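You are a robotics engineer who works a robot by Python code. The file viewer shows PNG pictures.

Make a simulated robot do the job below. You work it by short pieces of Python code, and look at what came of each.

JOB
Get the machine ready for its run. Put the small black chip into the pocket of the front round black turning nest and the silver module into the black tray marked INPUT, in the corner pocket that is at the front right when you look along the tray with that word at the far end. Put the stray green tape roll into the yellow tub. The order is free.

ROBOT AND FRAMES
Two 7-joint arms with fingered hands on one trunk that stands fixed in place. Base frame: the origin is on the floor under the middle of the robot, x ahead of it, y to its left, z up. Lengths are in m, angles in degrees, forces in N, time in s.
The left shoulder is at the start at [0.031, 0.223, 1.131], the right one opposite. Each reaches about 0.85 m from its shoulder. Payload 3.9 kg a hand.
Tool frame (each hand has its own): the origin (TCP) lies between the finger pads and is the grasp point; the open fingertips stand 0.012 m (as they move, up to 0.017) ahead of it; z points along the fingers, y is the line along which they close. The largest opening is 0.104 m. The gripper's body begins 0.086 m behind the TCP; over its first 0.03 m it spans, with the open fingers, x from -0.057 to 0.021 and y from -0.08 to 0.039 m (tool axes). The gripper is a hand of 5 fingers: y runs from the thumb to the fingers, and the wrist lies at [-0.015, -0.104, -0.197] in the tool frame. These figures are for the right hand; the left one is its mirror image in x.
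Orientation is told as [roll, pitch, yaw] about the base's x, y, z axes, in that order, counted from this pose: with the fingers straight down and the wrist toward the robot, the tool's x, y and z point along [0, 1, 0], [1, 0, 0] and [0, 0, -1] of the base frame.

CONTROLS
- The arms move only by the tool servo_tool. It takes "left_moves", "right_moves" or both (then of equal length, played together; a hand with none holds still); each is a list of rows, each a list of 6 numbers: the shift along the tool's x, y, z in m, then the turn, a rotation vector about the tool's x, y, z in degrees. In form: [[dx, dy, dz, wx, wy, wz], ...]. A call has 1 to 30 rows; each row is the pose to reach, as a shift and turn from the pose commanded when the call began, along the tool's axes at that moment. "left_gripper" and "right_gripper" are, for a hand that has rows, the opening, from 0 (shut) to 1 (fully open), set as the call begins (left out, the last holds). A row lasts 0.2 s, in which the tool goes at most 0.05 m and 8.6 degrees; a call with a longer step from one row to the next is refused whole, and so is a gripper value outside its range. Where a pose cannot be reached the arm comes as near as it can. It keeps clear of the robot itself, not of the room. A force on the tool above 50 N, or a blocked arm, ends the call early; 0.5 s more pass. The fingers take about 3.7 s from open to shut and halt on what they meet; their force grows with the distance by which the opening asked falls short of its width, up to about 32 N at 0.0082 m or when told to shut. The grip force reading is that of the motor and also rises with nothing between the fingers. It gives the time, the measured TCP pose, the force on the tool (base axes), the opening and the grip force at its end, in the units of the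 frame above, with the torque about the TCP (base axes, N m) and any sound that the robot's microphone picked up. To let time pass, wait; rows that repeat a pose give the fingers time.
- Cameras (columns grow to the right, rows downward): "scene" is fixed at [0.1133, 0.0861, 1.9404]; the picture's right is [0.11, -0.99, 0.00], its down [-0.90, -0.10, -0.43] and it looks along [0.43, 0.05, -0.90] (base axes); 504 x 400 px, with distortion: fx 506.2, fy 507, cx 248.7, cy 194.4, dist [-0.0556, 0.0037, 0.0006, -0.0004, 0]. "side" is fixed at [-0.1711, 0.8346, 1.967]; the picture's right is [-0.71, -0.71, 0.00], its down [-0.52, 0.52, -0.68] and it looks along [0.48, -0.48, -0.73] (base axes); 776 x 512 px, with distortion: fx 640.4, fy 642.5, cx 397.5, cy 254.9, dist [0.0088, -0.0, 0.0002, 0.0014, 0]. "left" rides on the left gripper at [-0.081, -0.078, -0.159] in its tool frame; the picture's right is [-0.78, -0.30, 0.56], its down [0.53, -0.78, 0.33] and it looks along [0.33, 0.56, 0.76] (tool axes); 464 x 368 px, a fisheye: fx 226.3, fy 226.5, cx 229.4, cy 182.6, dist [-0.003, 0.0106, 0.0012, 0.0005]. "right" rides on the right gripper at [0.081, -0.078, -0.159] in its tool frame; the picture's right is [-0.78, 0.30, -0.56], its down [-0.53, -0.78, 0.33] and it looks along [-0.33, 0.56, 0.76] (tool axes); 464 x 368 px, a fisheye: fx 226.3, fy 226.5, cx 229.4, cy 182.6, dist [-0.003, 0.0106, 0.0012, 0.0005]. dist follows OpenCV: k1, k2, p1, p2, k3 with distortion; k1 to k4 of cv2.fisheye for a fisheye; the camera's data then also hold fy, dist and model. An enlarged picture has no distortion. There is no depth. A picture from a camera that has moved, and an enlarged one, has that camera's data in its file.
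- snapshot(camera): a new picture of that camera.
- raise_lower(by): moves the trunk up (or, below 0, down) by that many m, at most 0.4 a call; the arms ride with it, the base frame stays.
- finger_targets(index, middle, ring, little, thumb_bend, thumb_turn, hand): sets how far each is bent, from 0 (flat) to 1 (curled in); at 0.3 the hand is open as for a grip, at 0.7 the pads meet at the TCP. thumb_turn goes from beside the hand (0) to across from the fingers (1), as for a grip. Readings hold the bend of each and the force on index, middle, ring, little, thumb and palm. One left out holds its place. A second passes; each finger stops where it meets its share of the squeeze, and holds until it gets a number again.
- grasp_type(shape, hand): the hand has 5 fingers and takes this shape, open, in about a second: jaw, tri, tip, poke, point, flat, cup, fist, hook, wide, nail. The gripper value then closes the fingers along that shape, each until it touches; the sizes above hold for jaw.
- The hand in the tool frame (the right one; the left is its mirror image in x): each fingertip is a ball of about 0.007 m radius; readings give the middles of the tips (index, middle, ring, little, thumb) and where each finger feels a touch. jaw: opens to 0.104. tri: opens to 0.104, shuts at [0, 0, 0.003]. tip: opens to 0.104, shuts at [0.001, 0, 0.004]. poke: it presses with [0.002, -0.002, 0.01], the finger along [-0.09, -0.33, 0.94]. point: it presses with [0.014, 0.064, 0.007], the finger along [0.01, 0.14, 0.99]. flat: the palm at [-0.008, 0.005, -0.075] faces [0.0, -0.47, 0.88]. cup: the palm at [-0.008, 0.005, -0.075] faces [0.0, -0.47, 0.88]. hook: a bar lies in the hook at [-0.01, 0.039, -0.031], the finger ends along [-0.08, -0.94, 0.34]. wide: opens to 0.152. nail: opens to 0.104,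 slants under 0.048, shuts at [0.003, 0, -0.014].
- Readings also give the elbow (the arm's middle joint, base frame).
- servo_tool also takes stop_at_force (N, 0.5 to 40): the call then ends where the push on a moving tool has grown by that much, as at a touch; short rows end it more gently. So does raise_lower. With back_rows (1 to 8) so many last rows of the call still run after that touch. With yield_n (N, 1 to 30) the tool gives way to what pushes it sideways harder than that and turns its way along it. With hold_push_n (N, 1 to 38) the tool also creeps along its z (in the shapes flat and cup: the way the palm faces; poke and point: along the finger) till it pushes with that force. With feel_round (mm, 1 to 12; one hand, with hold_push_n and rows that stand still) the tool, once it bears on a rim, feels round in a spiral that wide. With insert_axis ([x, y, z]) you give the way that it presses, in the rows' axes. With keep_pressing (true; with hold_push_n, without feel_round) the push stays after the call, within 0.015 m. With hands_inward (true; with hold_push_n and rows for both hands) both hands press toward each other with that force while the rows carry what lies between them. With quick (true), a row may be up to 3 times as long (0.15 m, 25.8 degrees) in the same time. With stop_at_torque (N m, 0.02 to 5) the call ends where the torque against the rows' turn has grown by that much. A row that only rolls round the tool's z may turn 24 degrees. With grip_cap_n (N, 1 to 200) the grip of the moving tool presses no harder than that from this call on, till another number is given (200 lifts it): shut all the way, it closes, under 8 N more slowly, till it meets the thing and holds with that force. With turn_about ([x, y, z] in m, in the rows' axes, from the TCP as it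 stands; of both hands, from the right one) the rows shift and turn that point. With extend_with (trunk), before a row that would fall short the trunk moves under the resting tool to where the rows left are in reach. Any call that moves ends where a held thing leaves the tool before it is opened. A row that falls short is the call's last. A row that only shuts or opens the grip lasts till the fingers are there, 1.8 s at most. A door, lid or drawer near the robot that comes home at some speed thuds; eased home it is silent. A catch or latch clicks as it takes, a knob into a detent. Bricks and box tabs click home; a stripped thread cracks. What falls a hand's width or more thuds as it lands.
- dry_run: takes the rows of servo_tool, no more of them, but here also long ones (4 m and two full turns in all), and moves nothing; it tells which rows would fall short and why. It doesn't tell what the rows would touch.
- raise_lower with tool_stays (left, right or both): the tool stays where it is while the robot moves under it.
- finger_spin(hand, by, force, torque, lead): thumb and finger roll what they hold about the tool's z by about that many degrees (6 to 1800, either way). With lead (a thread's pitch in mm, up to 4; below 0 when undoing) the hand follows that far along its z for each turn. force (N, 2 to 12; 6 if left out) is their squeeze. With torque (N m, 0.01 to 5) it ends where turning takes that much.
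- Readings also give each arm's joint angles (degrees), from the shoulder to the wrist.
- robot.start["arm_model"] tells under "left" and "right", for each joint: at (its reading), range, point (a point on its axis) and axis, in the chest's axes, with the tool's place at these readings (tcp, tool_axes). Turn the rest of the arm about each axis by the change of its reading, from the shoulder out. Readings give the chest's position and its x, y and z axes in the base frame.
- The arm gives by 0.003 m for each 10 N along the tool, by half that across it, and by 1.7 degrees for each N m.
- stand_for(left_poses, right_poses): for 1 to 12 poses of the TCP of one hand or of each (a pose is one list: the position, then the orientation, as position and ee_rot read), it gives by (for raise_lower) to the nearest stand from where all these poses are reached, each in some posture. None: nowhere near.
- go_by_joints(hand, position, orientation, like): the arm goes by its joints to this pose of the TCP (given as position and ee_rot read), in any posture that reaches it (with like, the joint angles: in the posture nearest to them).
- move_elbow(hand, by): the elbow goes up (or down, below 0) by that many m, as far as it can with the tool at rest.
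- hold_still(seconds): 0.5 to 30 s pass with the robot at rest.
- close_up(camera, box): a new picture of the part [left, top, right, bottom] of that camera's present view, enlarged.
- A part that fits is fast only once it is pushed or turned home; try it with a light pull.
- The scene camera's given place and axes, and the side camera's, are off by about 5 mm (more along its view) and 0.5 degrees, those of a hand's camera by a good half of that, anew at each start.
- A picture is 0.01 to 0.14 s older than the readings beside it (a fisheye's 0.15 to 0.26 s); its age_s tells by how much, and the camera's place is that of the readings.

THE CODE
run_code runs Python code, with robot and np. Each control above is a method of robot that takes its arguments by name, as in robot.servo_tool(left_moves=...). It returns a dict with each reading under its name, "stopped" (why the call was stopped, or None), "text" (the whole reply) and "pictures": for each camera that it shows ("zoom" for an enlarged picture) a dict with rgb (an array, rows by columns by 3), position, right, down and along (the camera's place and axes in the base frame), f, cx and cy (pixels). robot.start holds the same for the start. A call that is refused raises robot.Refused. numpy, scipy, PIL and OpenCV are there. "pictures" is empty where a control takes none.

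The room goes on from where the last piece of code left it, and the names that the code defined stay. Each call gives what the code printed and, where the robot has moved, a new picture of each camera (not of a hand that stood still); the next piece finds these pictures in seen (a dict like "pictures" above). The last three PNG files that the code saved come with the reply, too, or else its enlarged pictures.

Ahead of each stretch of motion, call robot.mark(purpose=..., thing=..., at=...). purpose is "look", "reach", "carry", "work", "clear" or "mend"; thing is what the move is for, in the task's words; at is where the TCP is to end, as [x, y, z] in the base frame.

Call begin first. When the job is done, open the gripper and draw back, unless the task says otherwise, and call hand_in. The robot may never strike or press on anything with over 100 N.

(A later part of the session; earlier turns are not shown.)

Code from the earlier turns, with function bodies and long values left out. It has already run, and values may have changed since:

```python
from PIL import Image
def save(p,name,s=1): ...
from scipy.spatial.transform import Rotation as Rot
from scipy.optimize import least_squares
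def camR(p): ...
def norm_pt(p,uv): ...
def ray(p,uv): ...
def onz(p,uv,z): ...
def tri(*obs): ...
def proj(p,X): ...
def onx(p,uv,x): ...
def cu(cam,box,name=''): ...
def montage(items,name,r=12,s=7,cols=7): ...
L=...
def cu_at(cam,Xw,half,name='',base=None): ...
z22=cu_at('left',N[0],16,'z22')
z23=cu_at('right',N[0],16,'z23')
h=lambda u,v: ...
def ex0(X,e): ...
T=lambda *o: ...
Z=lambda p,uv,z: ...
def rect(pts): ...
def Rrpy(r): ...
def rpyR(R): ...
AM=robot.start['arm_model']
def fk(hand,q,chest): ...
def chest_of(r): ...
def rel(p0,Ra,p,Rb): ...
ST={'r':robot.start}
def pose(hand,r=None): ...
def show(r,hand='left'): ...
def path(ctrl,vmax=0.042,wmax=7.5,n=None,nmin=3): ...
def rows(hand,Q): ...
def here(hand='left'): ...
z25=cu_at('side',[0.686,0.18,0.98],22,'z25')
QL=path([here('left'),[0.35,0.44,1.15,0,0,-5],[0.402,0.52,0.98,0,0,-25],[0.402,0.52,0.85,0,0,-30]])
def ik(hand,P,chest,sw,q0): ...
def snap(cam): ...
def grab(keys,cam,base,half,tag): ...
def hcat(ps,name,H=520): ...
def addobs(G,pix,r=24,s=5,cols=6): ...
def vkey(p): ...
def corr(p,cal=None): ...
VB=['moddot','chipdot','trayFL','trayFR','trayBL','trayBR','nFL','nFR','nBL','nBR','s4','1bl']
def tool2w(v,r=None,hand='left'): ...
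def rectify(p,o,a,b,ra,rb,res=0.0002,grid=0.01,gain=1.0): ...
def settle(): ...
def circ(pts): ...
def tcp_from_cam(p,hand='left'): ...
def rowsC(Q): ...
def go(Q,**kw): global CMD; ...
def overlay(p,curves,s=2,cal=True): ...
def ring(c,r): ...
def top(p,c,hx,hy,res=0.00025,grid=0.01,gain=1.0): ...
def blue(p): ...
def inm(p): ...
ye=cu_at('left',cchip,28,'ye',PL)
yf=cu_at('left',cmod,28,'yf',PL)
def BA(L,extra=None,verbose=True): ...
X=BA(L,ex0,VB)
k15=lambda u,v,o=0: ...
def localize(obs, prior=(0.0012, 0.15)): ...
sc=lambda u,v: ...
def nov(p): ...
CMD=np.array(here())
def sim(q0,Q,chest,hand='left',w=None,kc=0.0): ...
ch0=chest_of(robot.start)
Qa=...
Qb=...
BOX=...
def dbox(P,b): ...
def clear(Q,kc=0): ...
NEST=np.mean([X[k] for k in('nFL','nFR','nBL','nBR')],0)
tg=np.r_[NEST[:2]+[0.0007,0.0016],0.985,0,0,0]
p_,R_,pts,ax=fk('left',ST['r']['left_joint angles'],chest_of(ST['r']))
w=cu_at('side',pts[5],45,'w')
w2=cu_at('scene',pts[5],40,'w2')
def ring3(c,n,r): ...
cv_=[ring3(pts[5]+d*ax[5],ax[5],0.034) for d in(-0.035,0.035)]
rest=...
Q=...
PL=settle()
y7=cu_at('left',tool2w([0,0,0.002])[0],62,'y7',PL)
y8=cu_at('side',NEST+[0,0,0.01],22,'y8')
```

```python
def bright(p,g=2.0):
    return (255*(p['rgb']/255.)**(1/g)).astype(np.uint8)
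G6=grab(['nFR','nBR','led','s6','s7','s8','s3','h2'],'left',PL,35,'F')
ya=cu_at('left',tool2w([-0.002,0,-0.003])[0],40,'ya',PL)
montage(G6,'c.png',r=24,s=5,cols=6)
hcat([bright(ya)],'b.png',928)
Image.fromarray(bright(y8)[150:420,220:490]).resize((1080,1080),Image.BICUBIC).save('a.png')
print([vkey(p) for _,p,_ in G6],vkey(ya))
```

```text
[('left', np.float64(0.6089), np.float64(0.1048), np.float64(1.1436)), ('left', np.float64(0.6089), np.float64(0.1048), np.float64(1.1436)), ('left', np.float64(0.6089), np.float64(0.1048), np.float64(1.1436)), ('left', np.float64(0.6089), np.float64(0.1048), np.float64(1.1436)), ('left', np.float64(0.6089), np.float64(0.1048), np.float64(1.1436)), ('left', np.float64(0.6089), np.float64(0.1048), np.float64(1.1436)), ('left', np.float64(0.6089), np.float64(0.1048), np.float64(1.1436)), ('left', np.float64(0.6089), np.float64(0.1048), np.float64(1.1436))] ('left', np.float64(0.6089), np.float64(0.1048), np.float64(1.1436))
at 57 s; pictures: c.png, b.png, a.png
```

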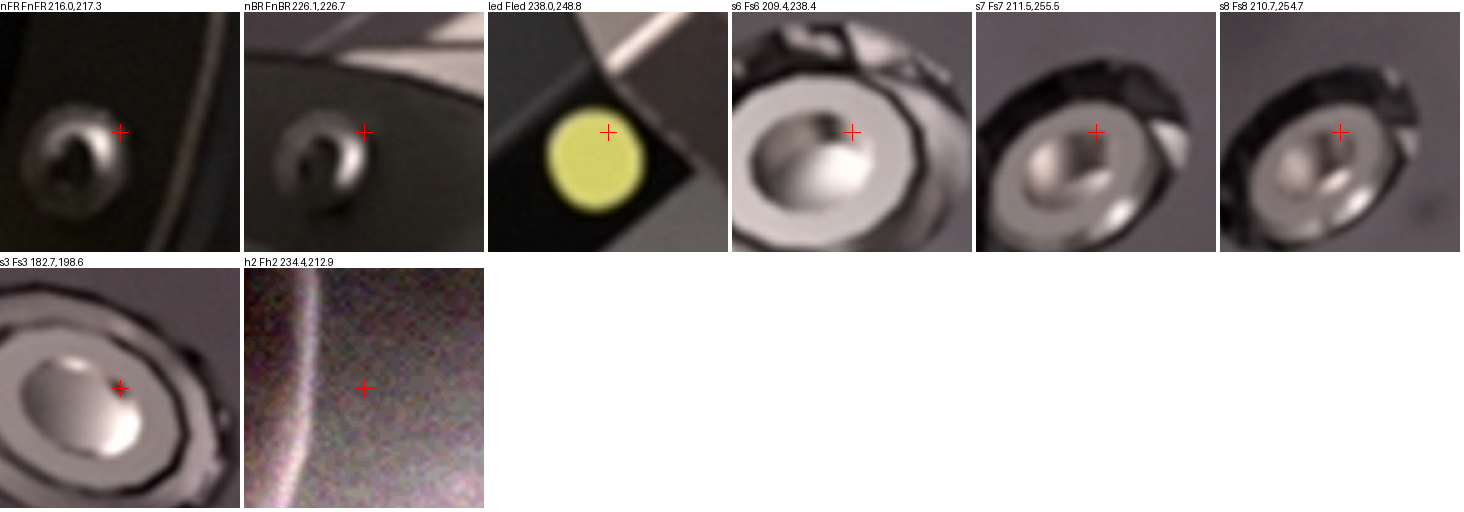

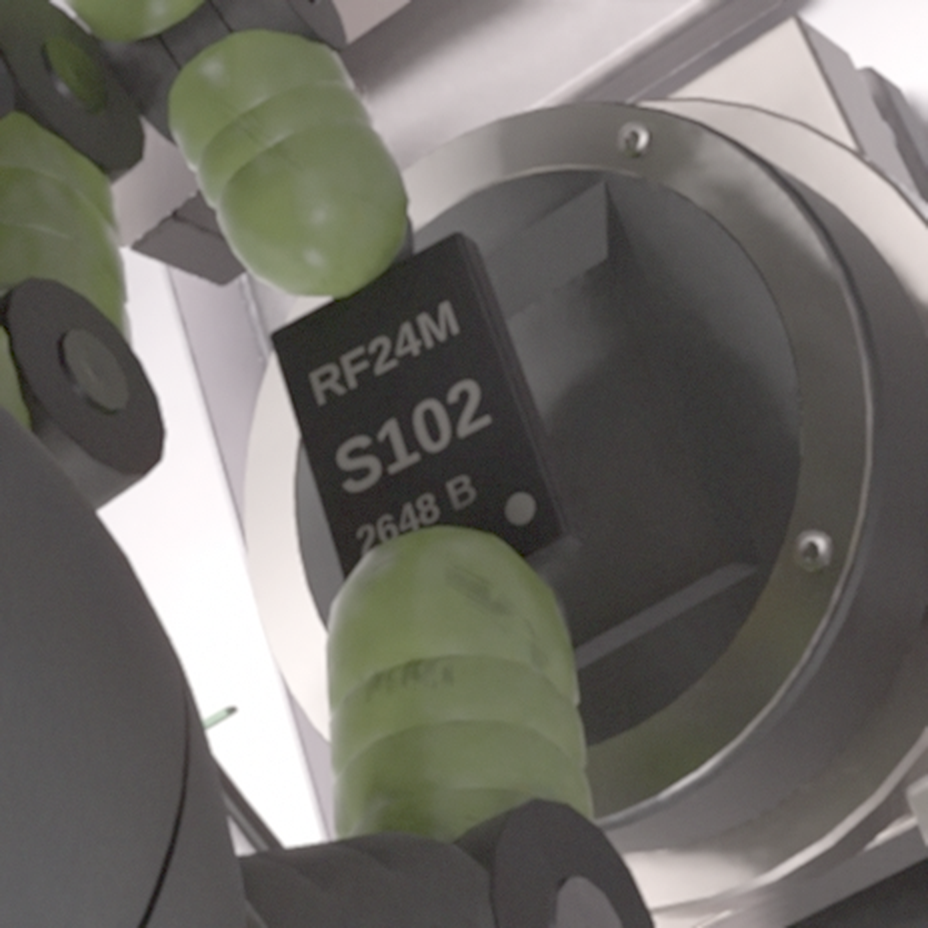

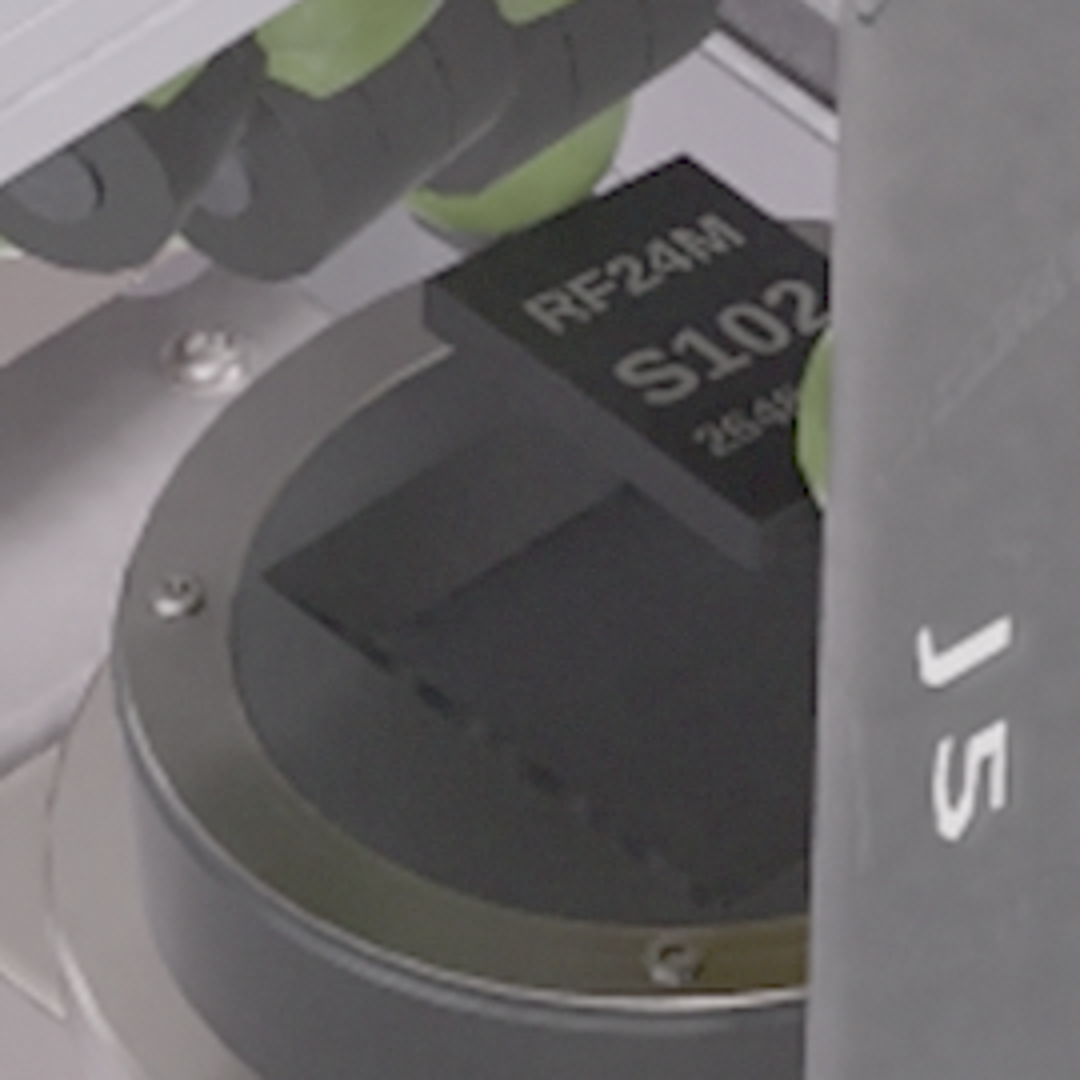

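```python
addobs(G6,[(74,160),(323,160),(596,159),(808,160),(1070,168),(1316,167),(78,405),None])
s4_=lambda u,v:(220+(u+0.5)/4-0.5,150+(v+0.5)/4-0.5)
L['rBR']=[(ya,h(606,178)),(z22,h(467,366)),(z23,h(637,478)),(z25,(378,180))]
L['rFR']=[(ya,h(758,569)),(z22,h(581,483)),(z23,h(528,604))]
L['rBL']=[(y8,s4_(260,575)),(z22,h(310,492)),(z23,h(467,342)),(z25,(272,248))]
L['rFL']=[(z22,h(416,605)),(z23,h(353,468)),(z25,(387,331))]
L['fBR']=[(ya,h(608,258)),(y8,s4_(625,484)),(z22,h(461,413)),(z23,h(590,491))]
X=BA(L,ex0,VB+['rBR','rFR','rBL','rFL','fBR'])
NEST=np.mean([X[k] for k in('nFL','nFR','nBL','nBR')],0);print(NEST,np.mean([X[k] for k in('rFL','rFR','rBL','rBR')],0))
zc=(X['chipdot'][2]+X['moddot'][2])/2
CH=np.array([Z(ye,k15(*uv),zc) for uv in[(208,252),(348,171),(445,403),(299,479)]]);c0=rect(CH)
dotc=Rot.from_euler('z',0.4,degrees=True).apply(X['chipdot']-c0);dotc[2]=0;print(dotc)
HL,HW=0.0124,0.0084
MC=dict(BL=[HL,HW,0],BR=[HL,-HW,0],FR=[-HL,-HW,0],FL=[-HL,HW,0],dot=dotc)
def fitpart(obs,c,yaw=0,M=MC,prior=None):
    def f(x):
        R=Rot.from_euler('xyz',x[3:]*1000,degrees=True)
        r=np.concatenate([proj(corr(p),x[:3]+R.apply(M[k]))[0]-uv for p,uv,k in obs])
        return r if prior is None else np.r_[r,prior(x[:3],x[3:]*1000)]
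    s=least_squares(f,np.r_[c,0,0,yaw/1000],x_scale=1e-3)
    sd=np.sqrt(np.diag(np.linalg.inv(s.jac.T@s.jac)))*0.6*1000
    print('part',s.x[:3],'rpy',np.round(s.x[3:]*1000,1),'sd',np.round(sd,2),'res',np.round(s.fun,1));return s.x[:3],s.x[3:]*1000
c,e=fitpart([(ya,h(271,334),'BL'),(ya,h(460,231),'BR'),(ya,h(562,535),'FR'),(ya,h(519,509),'dot'),(y8,s4_(424,283),'BL'),(y8,s4_(684,153),'BR'),(y8,s4_(759,526),'FL')],NEST+[0,0,0.018])
print('offset',c-NEST,'tcp',here(),'cmd',CMD)
```

```text
scene [0.5 0.3 1. ] [ 0.43 -0.41  0.14] sd [2.5 1.9 2.9] [0.09 0.13 0.11]
side [ 1.5 -1.4 -4.5] [ 0.14 -0.14 -0.06] sd [2.3 2.3 2.5] [0.09 0.1  0.08]
left [-0.5  0.4  4.4] [-0.25 -0.21  0.06] sd [1.4 1.1 1.9] [0.08 0.07 0.09]
right [ 0.1 -1.6  1.4] [-0.11 -0.09 -0.12] sd [1.5 1.4 2.1] [0.11 0.11 0.1 ]
  view left [0.2655 0.2878 1.4272] [-0.37  0.37 -0.05] [ 0.04 -0.02  0.01]
  view left [0.2888 0.5806 0.9291] [-0.24 -0.03 -0.67] [ 0.03 -0.    0.02]
  view left [0.2919 0.5008 0.9292] [-0.77 -1.36 -0.1 ] [-0.02 -0.01  0.  ]
  view left [0.2935 0.49   1.0135] [0.64 0.5  0.09] [-0.04 -0.02 -0.03]
  view left [0.3814 0.432  1.1907] [-0.76 -0.01  1.07] [-0.03 -0.09 -0.02]
  view left [0.3815 0.432  1.1907] [-0.85 -0.17  1.28] [-0.01 -0.01  0.03]
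  view left [0.3853 0.4355 0.9911] [ 0.94  0.61 -0.3 ] [-0.03  0.05 -0.01]
  view left [0.3854 0.4355 0.9911] [ 0.76  0.42 -0.55] [-0.02  0.09  0.05]
  view left [0.6089 0.1048 1.1436] [ 0.6  -0.49 -0.26] [ 0.05 -0.02 -0.04]
  view right [ 0.1786 -0.3346  1.3382] [-0.24 -0.08 -0.35] [ 0.04 -0.05 -0.02]
  view right [0.2901 0.1206 1.3529] [ 0.26 -0.18  0.43] [-0.06  0.03 -0.01]
rms 0.9487279669420321
 outlier trayFL z16 [ 1.4174 -2.1603]
 outlier rBL z22 [1.0691 3.1923]
 outlier fBR ya [0.5157 3.6096]
 outlier fBR y8 [-5.0788  2.4272]
 outlier fBR z22 [ 4.9709 -8.5307]
 outlier fBR z23 [ 5.0472 -1.391 ]
moddot [0.4799 0.4495 0.7599] [1.2 1.1 2.2]
chipdot [0.4605 0.5139 0.7601] [1.2 1.1 2.2]
trayFL [0.5428 0.4372 0.7638] [1.2 1.1 2.2]
trayFR [0.5428 0.3019 0.7638] [1.3 1.2 2.2]
trayBL [0.8572 0.4372 0.764 ] [1.5 1.3 2.3]
trayBR [0.8574 0.3018 0.7639] [1.6 1.3 2.3]
s4 [0.5136 0.0877 0.9517] [1.4 1.2 2.2]
1bl [ 0.4699 -0.0992  1.2742] [1.6 1.4 2.1]
nFL [0.6707 0.2008 0.9775] [1.3 1.2 2.1]
nFR [0.6716 0.1647 0.9775] [1.3 1.2 2.1]
nBL [0.7077 0.2009 0.9775] [1.3 1.2 2.1]
nBR [0.7081 0.165  0.9774] [1.4 1.2 2.1]
rBR [0.7072 0.1688 0.9763] [1.4 1.2 2.2]
rFR [0.6726 0.1692 0.977 ] [1.3 1.2 2.2]
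rBL [0.7066 0.1968 0.9766] [1.3 1.2 2.2]
rFL [0.6724 0.1967 0.9771] [1.3 1.2 2.2]
fBR [0.7052 0.1739 0.9694] [1.4 1.2 2.2]
[0.6895 0.1828 0.9774] [0.6897 0.1829 0.9767]
 c [0.4701 0.5196 0.76  ] a 0.0166 -90.0 b 0.0244 179.6
[-0.0096 -0.0058  0.    ]
part [0.6867 0.1822 0.9964] rpy [ 5.9  1.4 -0.2] sd [0.06 0.04 0.08 0.43 0.28 0.16] res [ 0.7  0.8 -0.3 -0.   1.1 -0.9  0.3  1.8 -0.9  0.2  0.  -1.1 -1.6 -1.3]
offset [-0.0028 -0.0006  0.0189] tcp [np.float64(0.6879126834854941), np.float64(0.18600707404252714), np.float64(0.9852067963141324), np.float64(0.12073507141035789), np.float64(-0.31829251245695733), np.float64(-0.09274699253878778)] cmd [0.6903 0.1839 0.985  0.     0.     0.    ]
at 57 s; pictures: none, as the robot has not moved
```

```python
print(T(*L['fBR'][:2]),T(*L['fBR'][2:]))
del L['fBR'];X=BA(L,ex0,False)
NEST=np.mean([X[k] for k in('nFL','nFR','nBL','nBR','rFL','rFR','rBL','rBR')],0)
c,e=fitpart([(ya,h(271,334),'BL'),(ya,h(460,231),'BR'),(ya,h(562,535),'FR'),(ya,h(519,509),'dot'),(y8,s4_(424,283),'BL'),(y8,s4_(684,153),'BR'),(y8,s4_(759,526),'FL')],NEST+[0,0,0.018])
print(NEST,c-NEST)
ct=np.array([-0.002,-0.0007,-0.0105])   # chip top centre in the tool frame
def target(dpos,rpy):
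    cw=CMD[:3]+Rrpy(CMD[3:])@ct+dpos;return np.r_[cw-Rrpy(rpy)@ct,rpy]
d=NEST-c;rp=[-4.5,-0.5,0.1]
t1=target([d[0],d[1],d[2]+0.003+0.005],rp)
Q=[CMD+(t1-CMD)*a for a in(0.25,0.6,0.88,1)]+[t1-[0,0,0.0015*i,0,0,0] for i in range(1,6)]
r=go(Q,stop_at_force=2)
PL=settle()
ya=cu_at('left',tool2w([-0.002,0,-0.008])[0],42,'ya',PL)
y8=cu_at('side',NEST+[0,0,0.005],22,'y8')
hcat([bright(ya)],'b.png',928)
Image.fromarray(bright(y8)[150:420,220:490]).resize((1080,1080),Image.BICUBIC).save('a.png')
```

```text
(array([0.7054, 0.1744, 0.9689]), [0.0003, 0.0003]) (array([0.7034, 0.173 , 0.9723]), [0.0002, 0.0002])
scene [0.4 0.2 1.1] [ 0.43 -0.42  0.14] sd [2.5 1.9 2.9] [0.09 0.13 0.11]
side [ 2.  -1.9 -4.5] [ 0.11 -0.16 -0.07] sd [2.3 2.3 2.5] [0.09 0.1  0.08]
left [-0.4  0.4  4.4] [-0.26 -0.21  0.06] sd [1.4 1.1 1.9] [0.08 0.08 0.09]
right [ 0.  -1.6  1.4] [-0.1  -0.08 -0.12] sd [1.5 1.4 2.1] [0.11 0.11 0.1 ]
  view left [0.2655 0.2878 1.4272] [-0.38  0.33 -0.1 ] [ 0.04 -0.02  0.02]
  view left [0.2888 0.5806 0.9291] [-0.21  0.01 -0.65] [ 0.02 -0.    0.02]
  view left [0.2919 0.5008 0.9292] [-0.74 -1.33 -0.06] [-0.03 -0.01  0.  ]
  view left [0.2935 0.49   1.0135] [0.66 0.51 0.13] [-0.04 -0.02 -0.03]
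  view left [0.3814 0.432  1.1907] [-0.77 -0.02  1.07] [-0.03 -0.09 -0.02]
  view left [0.3815 0.432  1.1907] [-0.83 -0.23  1.31] [-0.01 -0.01  0.03]
  view left [0.3853 0.4355 0.9911] [ 0.92  0.58 -0.29] [-0.03  0.05 -0.01]
  view left [0.3854 0.4355 0.9911] [ 0.76  0.4  -0.48] [-0.02  0.09  0.05]
  view left [0.6089 0.1048 1.1436] [ 0.53 -0.38 -0.4 ] [ 0.04 -0.02 -0.06]
  view right [ 0.1786 -0.3346  1.3382] [-0.24 -0.09 -0.36] [ 0.04 -0.05 -0.02]
  view right [0.2901 0.1206 1.3529] [ 0.25 -0.17  0.44] [-0.06  0.03 -0.01]
rms 0.5356526369907378
 outlier trayFL z16 [ 1.4036 -2.1705]
 outlier rBL z22 [1.3722 2.9052]
part [0.6866 0.1824 0.9963] rpy [ 6.1  1.3 -0.2] sd [0.06 0.04 0.08 0.43 0.28 0.16] res [ 0.5  0.6 -0.4 -0.1  1.  -1.   0.2  1.7 -0.7  0.3  0.3 -0.8 -1.4 -1.1]
[0.6895 0.183  0.9771] [-0.003  -0.0005  0.0193]
stopped: stopped in row 9 (left hand): the force on the tool changed by as much as was asked; the commanded pose now lies on the row's line, as far along as the tool got t 59.6
  position [0.6905, 0.1839, 0.9672]
  ee_rot [-4.4, -0.6, 0.2]
  force [-0.4, -0.3, 1.2]
  width 0.0197
  grasp_force 5.2
  finger forces [5.9, 0.1, 0.1, 0.1, 6.4, 0.1]
  fingertips [[-0.003, 0.0175, -0.0128], [0.0087, -0.0016, -0.0577], [0.025, -0.0051, -0.0636], [0.0357, -0.0075, -0.0697], [-0.0033, -0.0186, -0.0151]]
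  joint angles [133.5, 32.3, -70.6, 72.5, 75.4, -92.1, 39.9]
  elbow [0.3928, 0.3833, 0.9973]
  chest [0.0878, -0.0002, 0.9099] [0.9144, 0.0004, -0.4048] [-0.048, 0.343]
  + left_touch [[0.0012, 0.0119, -0.0084], None, None, None, [0.0002, -0.0135, -0.0068]]
  + left joints allow a turn about the tool's z of [80.0, -80.0]
  + stopped in row 9 (left hand) the force on the tool changed by as much as was asked; the commanded pose now lies on the row's line, as far along as the tool got
settled [0.6902 0.1854 0.9686] [-4.28 -0.62  0.05]
at 60 s; pictures: scene, left, side, b.png, a.png
```

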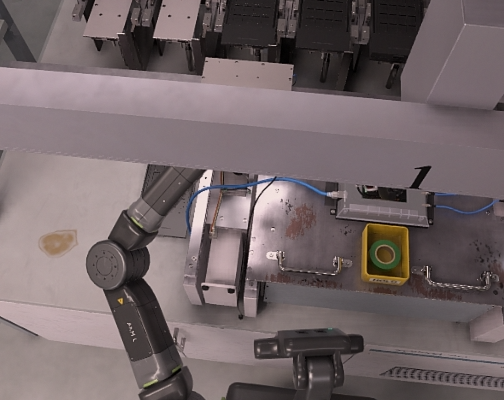

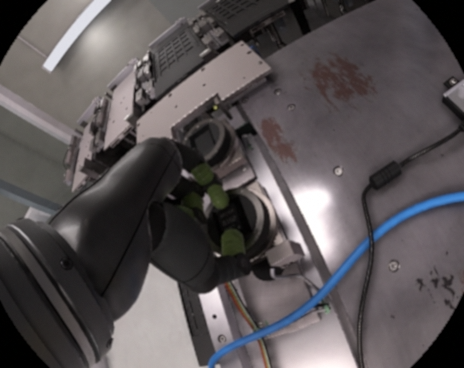

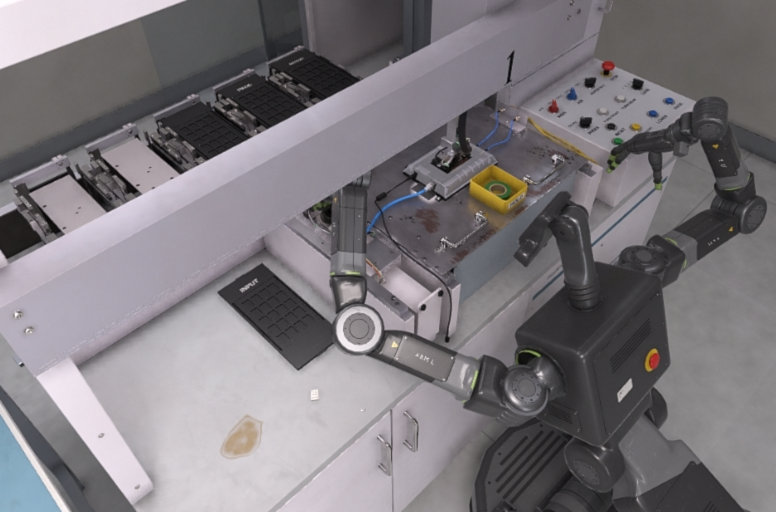

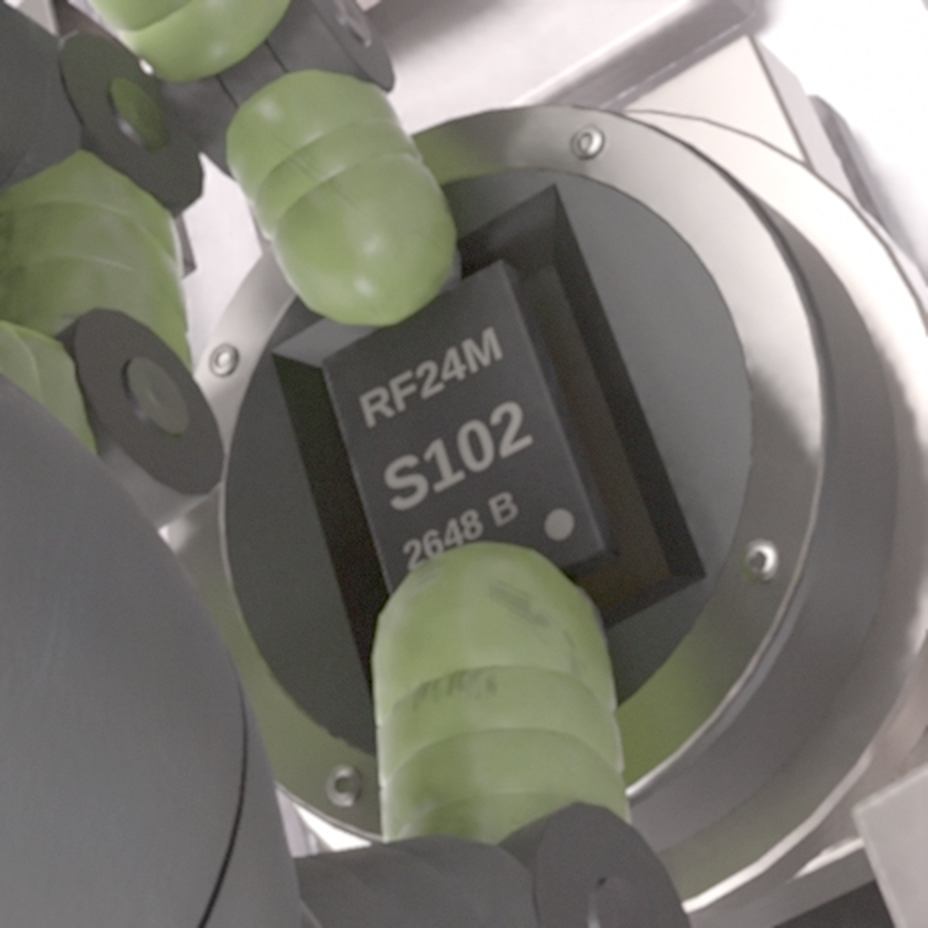

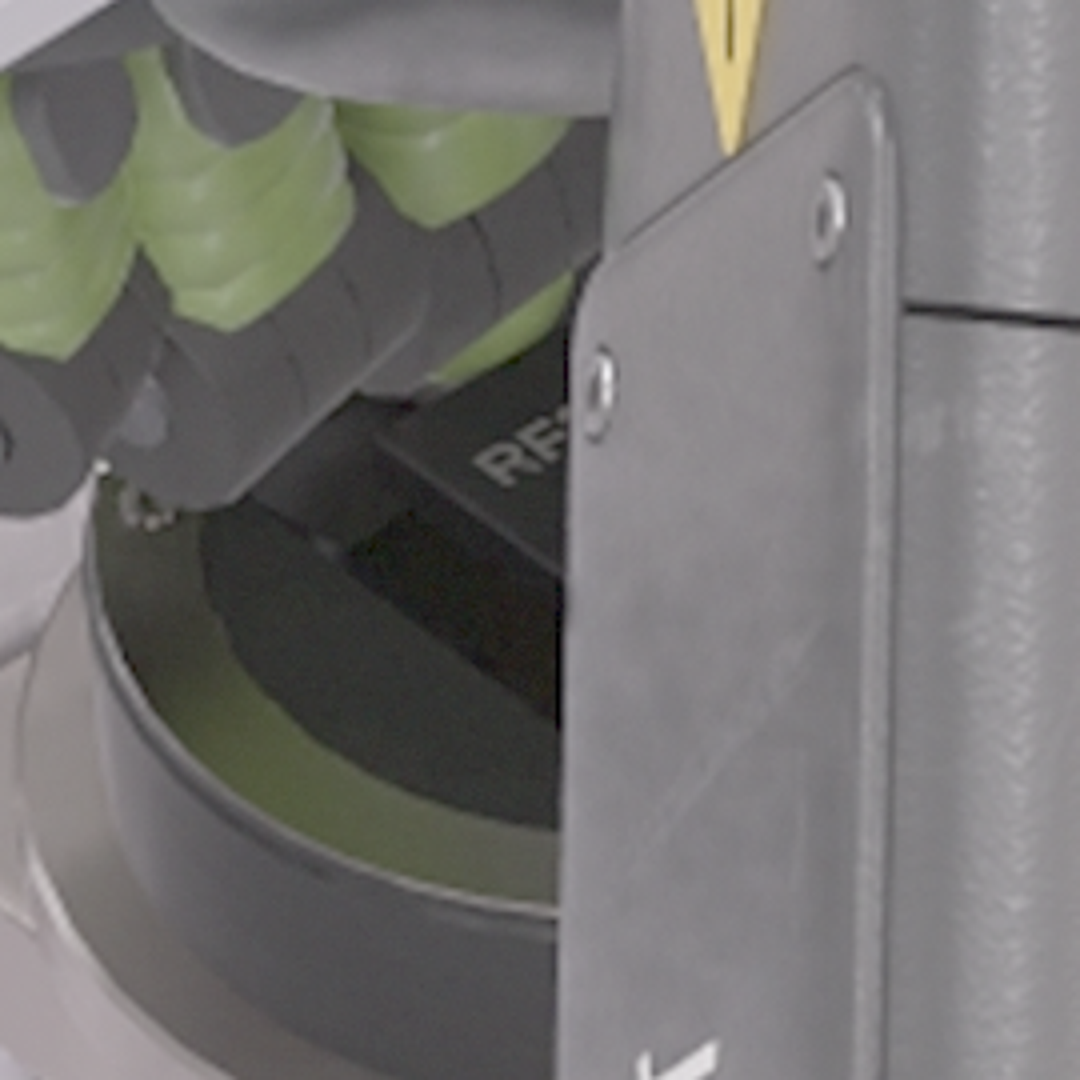

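```python
localize([(ya,h(588,143),X['nBR']),(ya,h(761,560),X['nFR']),(ya,h(224,359),X['nBL']),(ya,h(343,786),X['nFL']),(ya,h(556,182),X['rBR']),(ya,h(705,578),X['rFR']),(ya,h(271,353),X['rBL'])])
c,e=fitpart([(ya,h(323,360),'BL'),(ya,h(502,260),'BR'),(ya,h(601,550),'FR'),(ya,h(558,524),'dot'),(y8,s4_(378,432),'BL')],NEST+[0,0,0.003])
print(c-NEST)
```

```text
view corr [-0.27 -0.07  0.41] [ 0.06  0.23 -0.01] res [-0.3 -0.4 -0.9 -0.1  0.2  1.1  0.4  1.7  0.4 -1.5 -1.8  0.4  2.4 -1.4]
part [0.6893 0.183  0.9797] rpy [ 1.9  1.5 -0.3] sd [0.1  0.07 0.17 0.73 0.51 0.22] res [-0.1 -0.3 -0.   0.1 -0.1 -1.5  0.1  1.7  0.1  0.1]
[-0.0003  0.      0.0027]
at 60 s; pictures: none, as the robot has not moved
```

```python
robot.mark(purpose='clear',thing='small black chip',at=[0.69,0.19,0.99])
r=robot.servo_tool(left_moves=[[0]*6],left_gripper=0.28);show(r)
PL=settle()
ya=cu_at('left',tool2w([-0.002,0,-0.006])[0],42,'ya',PL)
y8=cu_at('side',NEST+[0,0,0.005],22,'y8')
hcat([bright(ya)],'b.png',928)
Image.fromarray(bright(y8)[150:420,220:490]).resize((1080,1080),Image.BICUBIC).save('a.png')
```

```text
stopped: None t 60.9
  position [0.6909, 0.1848, 0.9689]
  ee_rot [-4.4, -0.6, 0.2]
  force [0.1, -0.6, 0.2]
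  width 0.0295
  grasp_force 0.1
  finger forces [0.1, 0.1, 0.1, 0.1, 0.2, 0.0]
  fingertips [[-0.0031, 0.0218, -0.0127], [0.0087, -0.0016, -0.0577], [0.025, -0.0051, -0.0636], [0.0357, -0.0075, -0.0697], [-0.0021, -0.024, -0.0152]]
  joint angles [133.5, 32.2, -70.6, 72.3, 75.3, -92.0, 39.8]
  elbow [0.3928, 0.3833, 0.9973]
  chest [0.0878, -0.0002, 0.91] [0.9145, 0.0004, -0.4047] [-0.048, 0.343]
  + left_mean force [-0.17, -0.04, 0.55]
  + right_mean force [-0.21, -0.03, 0.08]
  + left joints allow a turn about the tool's z of [80.0, -80.0]
settled [0.6913 0.1849 0.9688] [-4.28 -0.73  0.04]
at 61 s; pictures: scene, left, side, b.png, a.png
```

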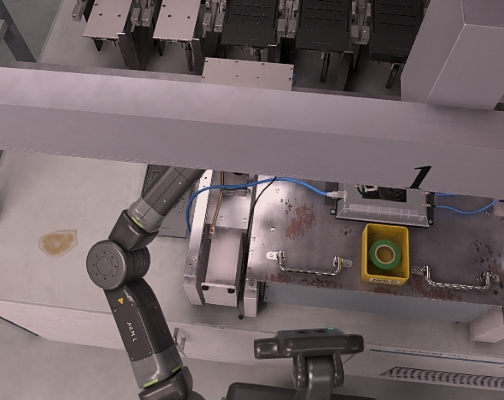

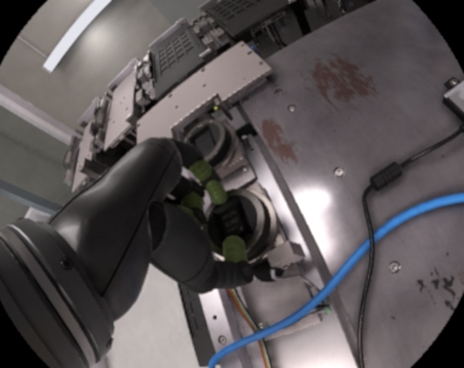

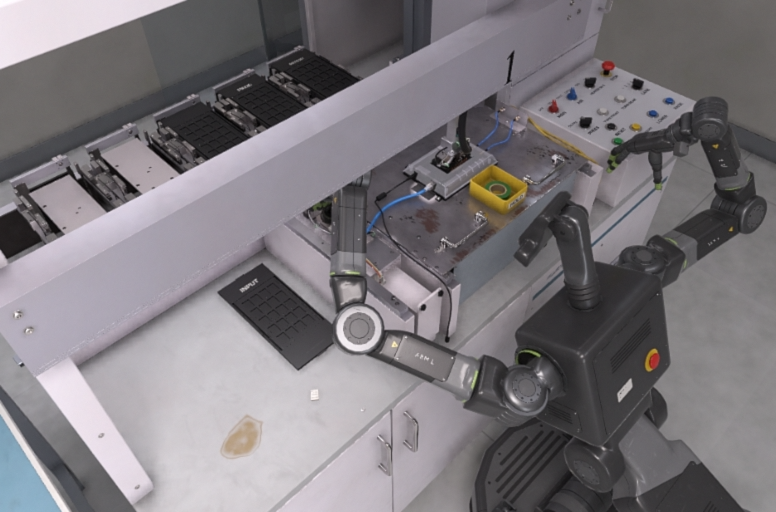

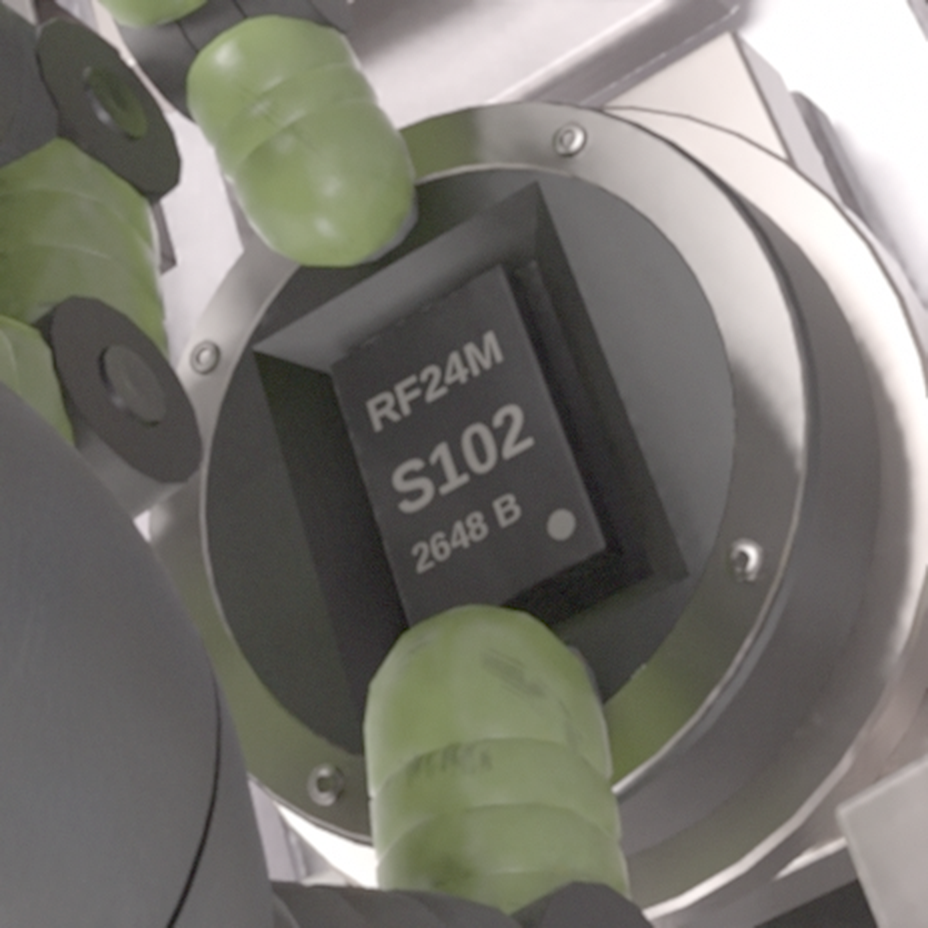

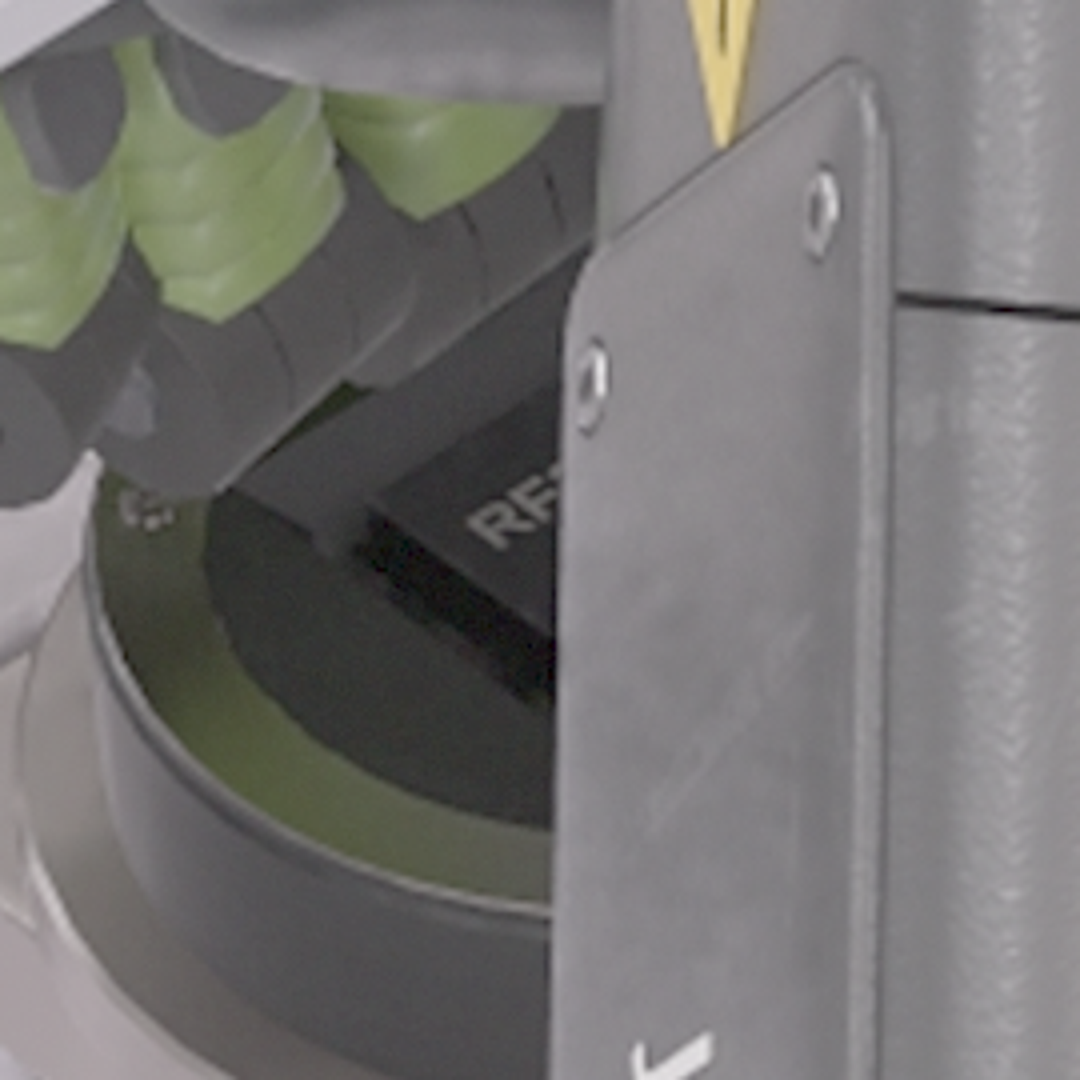

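```python
localize([(ya,h(569,140),X['nBR']),(ya,h(744,560),X['nFR']),(ya,h(205,357),X['nBL']),(ya,h(325,785),X['nFL']),(ya,h(537,180),X['rBR']),(ya,h(688,578),X['rFR']),(ya,h(251,350),X['rBL'])])
yn=ya
c,e=fitpart([(ya,h(331,364),'BL'),(ya,h(500,264),'BR'),(ya,h(604,548),'FR'),(ya,h(561,524),'dot'),(y8,s4_(366,497),'BL')],NEST)
print(c-NEST)
zc=(X['chipdot'][2]+X['moddot'][2])/2
MOD=np.array([Z(yf,k15(*uv,696),zc) for uv in[(943,206),(1120,218),(1085,469),(904,445)]]);cmod=rect(MOD)
CMD=np.array([0.691,0.1849,0.9688,-4.35,-0.55,0.05])
ym=-127.6
tm=np.r_[(cmod-Rrpy([0,0,ym])@[-0.0025,-0.0006,0])[:2],0.762,0,0,ym];print(tm)
Q=path([CMD,CMD+[0,0,0.03,2,0,0],[0.688,0.24,0.996,0,0,0],[0.675,0.36,0.99,0,0,-5],[0.58,0.44,0.90,0,0,-45],[0.48,0.45,0.82,0,0,-110],tm+[0,0,0.025,0,0,0],tm],vmax=0.036,wmax=7.8)
print(len(Q));clear(Q)
rest=[tm-[0,0,0.015,0,0,0],tm+[0,0,0.02,0,0,0],[0.636,0.332,0.78,0,0,-90],[0.636,0.332,0.754,0,0,-90]]
print(robot.dry_run(left_moves=rowsC(np.r_[Q[-26:],rest]))['text'].split('\n')[0])
```

```text
view corr [-0.68  0.2   0.52] [0.   0.27 0.04] res [ 0.1 -0.1 -1.2 -0.4 -0.   0.9  0.   2.3  0.8 -1.9 -2.2  0.1  3.  -0.9]
part [0.6904 0.1832 0.975 ] rpy [-0.9  0.6 -0. ] sd [0.1  0.07 0.17 0.75 0.53 0.21] res [-0.4 -0.1  0.4 -0.5 -0.4 -1.2  0.3  1.5  0.2  0.3]
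[ 0.0009  0.0003 -0.002 ]
 c [0.4691 0.4507 0.7598] a 0.0166 -127.4 b 0.0246 142.5
[   0.4707    0.4487    0.762     0.        0.     -127.6   ]
23
[0.691 0.186 0.978] 0 [134  32 -71  71  75 -93  39] elb [0.39 0.38 1.  ] arm {'beam': 0.107, 'mach': 0.094, 'bench': 0.209, 'hose': 0.111} cam 0.148
[0.69  0.203 0.994] 0 [137  31 -71  68  75 -94  35] elb [0.39 0.38 1.01] arm {'beam': 0.092, 'mach': 0.097, 'bench': 0.214, 'hose': 0.123} cam 0.136
[0.687 0.237 0.996] -1 [137  35 -71  67  76 -95  30] elb [0.38 0.39 1.01] arm {'beam': 0.089, 'mach': 0.109, 'bench': 0.215, 'hose': 0.133} cam 0.134
[0.684 0.273 0.994] -2 [137  38 -70  67  77 -95  25] elb [0.37 0.41 1.01] arm {'beam': 0.089, 'mach': 0.122, 'bench': 0.214, 'hose': 0.144} cam 0.133
[0.678 0.307 0.99 ] -4 [136  42 -69  67  78 -94  19] elb [0.36 0.43 1.  ] arm {'beam': 0.09, 'mach': 0.137, 'bench': 0.213, 'hose': 0.158} cam 0.133
[0.668 0.34  0.981] -8 [135  47 -68  68  81 -93  12] elb [0.34 0.45 0.99] arm {'beam': 0.095, 'mach': 0.152, 'bench': 0.21, 'hose': 0.174} cam 0.135
[0.652 0.369 0.967] -15 [132  52 -66  69  85 -93   3] elb [0.33 0.47 0.97] arm {'beam': 0.105, 'mach': 0.169, 'bench': 0.206, 'hose': 0.193} cam 0.143
[0.634 0.39  0.951] -23 [130  56 -64  71  90 -93  -6] elb [0.31 0.48 0.96] arm {'beam': 0.12, 'mach': 0.182, 'bench': 0.2, 'hose': 0.209} cam 0.147
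[0.617 0.405 0.936] -30 [127  60 -63  71  95 -93 -15] elb [0.3  0.5  0.95] arm {'beam': 0.135, 'mach': 0.192, 'bench': 0.194, 'hose': 0.224} cam 0.148
[0.601 0.416 0.921] -38 [125  63 -62  72 100 -94 -24] elb [0.29 0.5  0.94] arm {'beam': 0.15, 'mach': 0.2, 'bench': 0.188, 'hose': 0.236} cam 0.158
[0.586 0.425 0.908] -46 [123  65 -61  71 104 -96 -32] elb [0.28 0.51 0.93] arm {'beam': 0.163, 'mach': 0.205, 'bench': 0.184, 'hose': 0.246} cam 0.171
[0.572 0.432 0.895] -53 [121  66 -60  71 108 -98 -40] elb [0.27 0.51 0.92] arm {'beam': 0.176, 'mach': 0.208, 'bench': 0.18, 'hose': 0.254} cam 0.187
[0.558 0.437 0.884] -61 [ 119   67  -60   70  112 -101  -48] elb [0.27 0.52 0.92] arm {'beam': 0.187, 'mach': 0.211, 'bench': 0.178, 'hose': 0.26} cam 0.203
[0.545 0.44  0.873] -69 [ 117   68  -60   70  114 -104  -55] elb [0.26 0.52 0.91] arm {'beam': 0.198, 'mach': 0.212, 'bench': 0.175, 'hose': 0.264} cam 0.219
[0.533 0.443 0.862] -76 [ 116   69  -60   69  117 -107  -63] elb [0.26 0.52 0.91] arm {'beam': 0.209, 'mach': 0.213, 'bench': 0.173, 'hose': 0.266} cam 0.233
[0.521 0.445 0.852] -84 [ 114   69  -60   69  118 -110  -69] elb [0.26 0.52 0.91] arm {'beam': 0.219, 'mach': 0.214, 'bench': 0.171, 'hose': 0.266} cam 0.246
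[0.51  0.447 0.841] -92 [ 113   69  -60   70  120 -114  -76] elb [0.26 0.52 0.9 ] arm {'beam': 0.23, 'mach': 0.214, 'bench': 0.168, 'hose': 0.264} cam 0.244
[0.5   0.448 0.831] -100 [ 112   69  -61   70  121 -115  -82] elb [0.26 0.52 0.9 ] arm {'beam': 0.24, 'mach': 0.215, 'bench': 0.166, 'hose': 0.261} cam 0.234
[0.49  0.448 0.82 ] -107 [ 112   70  -63   71  122 -115  -89] elb [0.26 0.52 0.9 ] arm {'beam': 0.251, 'mach': 0.215, 'bench': 0.165, 'hose': 0.256} cam 0.223
[0.481 0.449 0.808] -115 [ 113   70  -68   72  123 -115  -96] elb [0.26 0.52 0.9 ] arm {'beam': 0.262, 'mach': 0.216, 'bench': 0.165, 'hose': 0.25} cam 0.211
[0.475 0.449 0.792] -122 [ 114   70  -73   73  123 -115 -104] elb [0.25 0.52 0.9 ] arm {'beam': 0.278, 'mach': 0.217, 'bench': 0.165, 'hose': 0.242} cam 0.195
[0.471 0.449 0.771] -127 [ 115   71  -78   75  123 -115 -110] elb [0.25 0.52 0.9 ] arm {'beam': 0.299, 'mach': 0.218, 'bench': 0.162, 'hose': 0.236} cam 0.174
[0.471 0.449 0.762] -128 [ 116   71  -81   76  123 -115 -111] elb [0.25 0.52 0.9 ] arm {'beam': 0.309, 'mach': 0.219, 'bench': 0.161, 'hose': 0.236} cam 0.165
every row is in reach
at 61 s; pictures: scene, side
```

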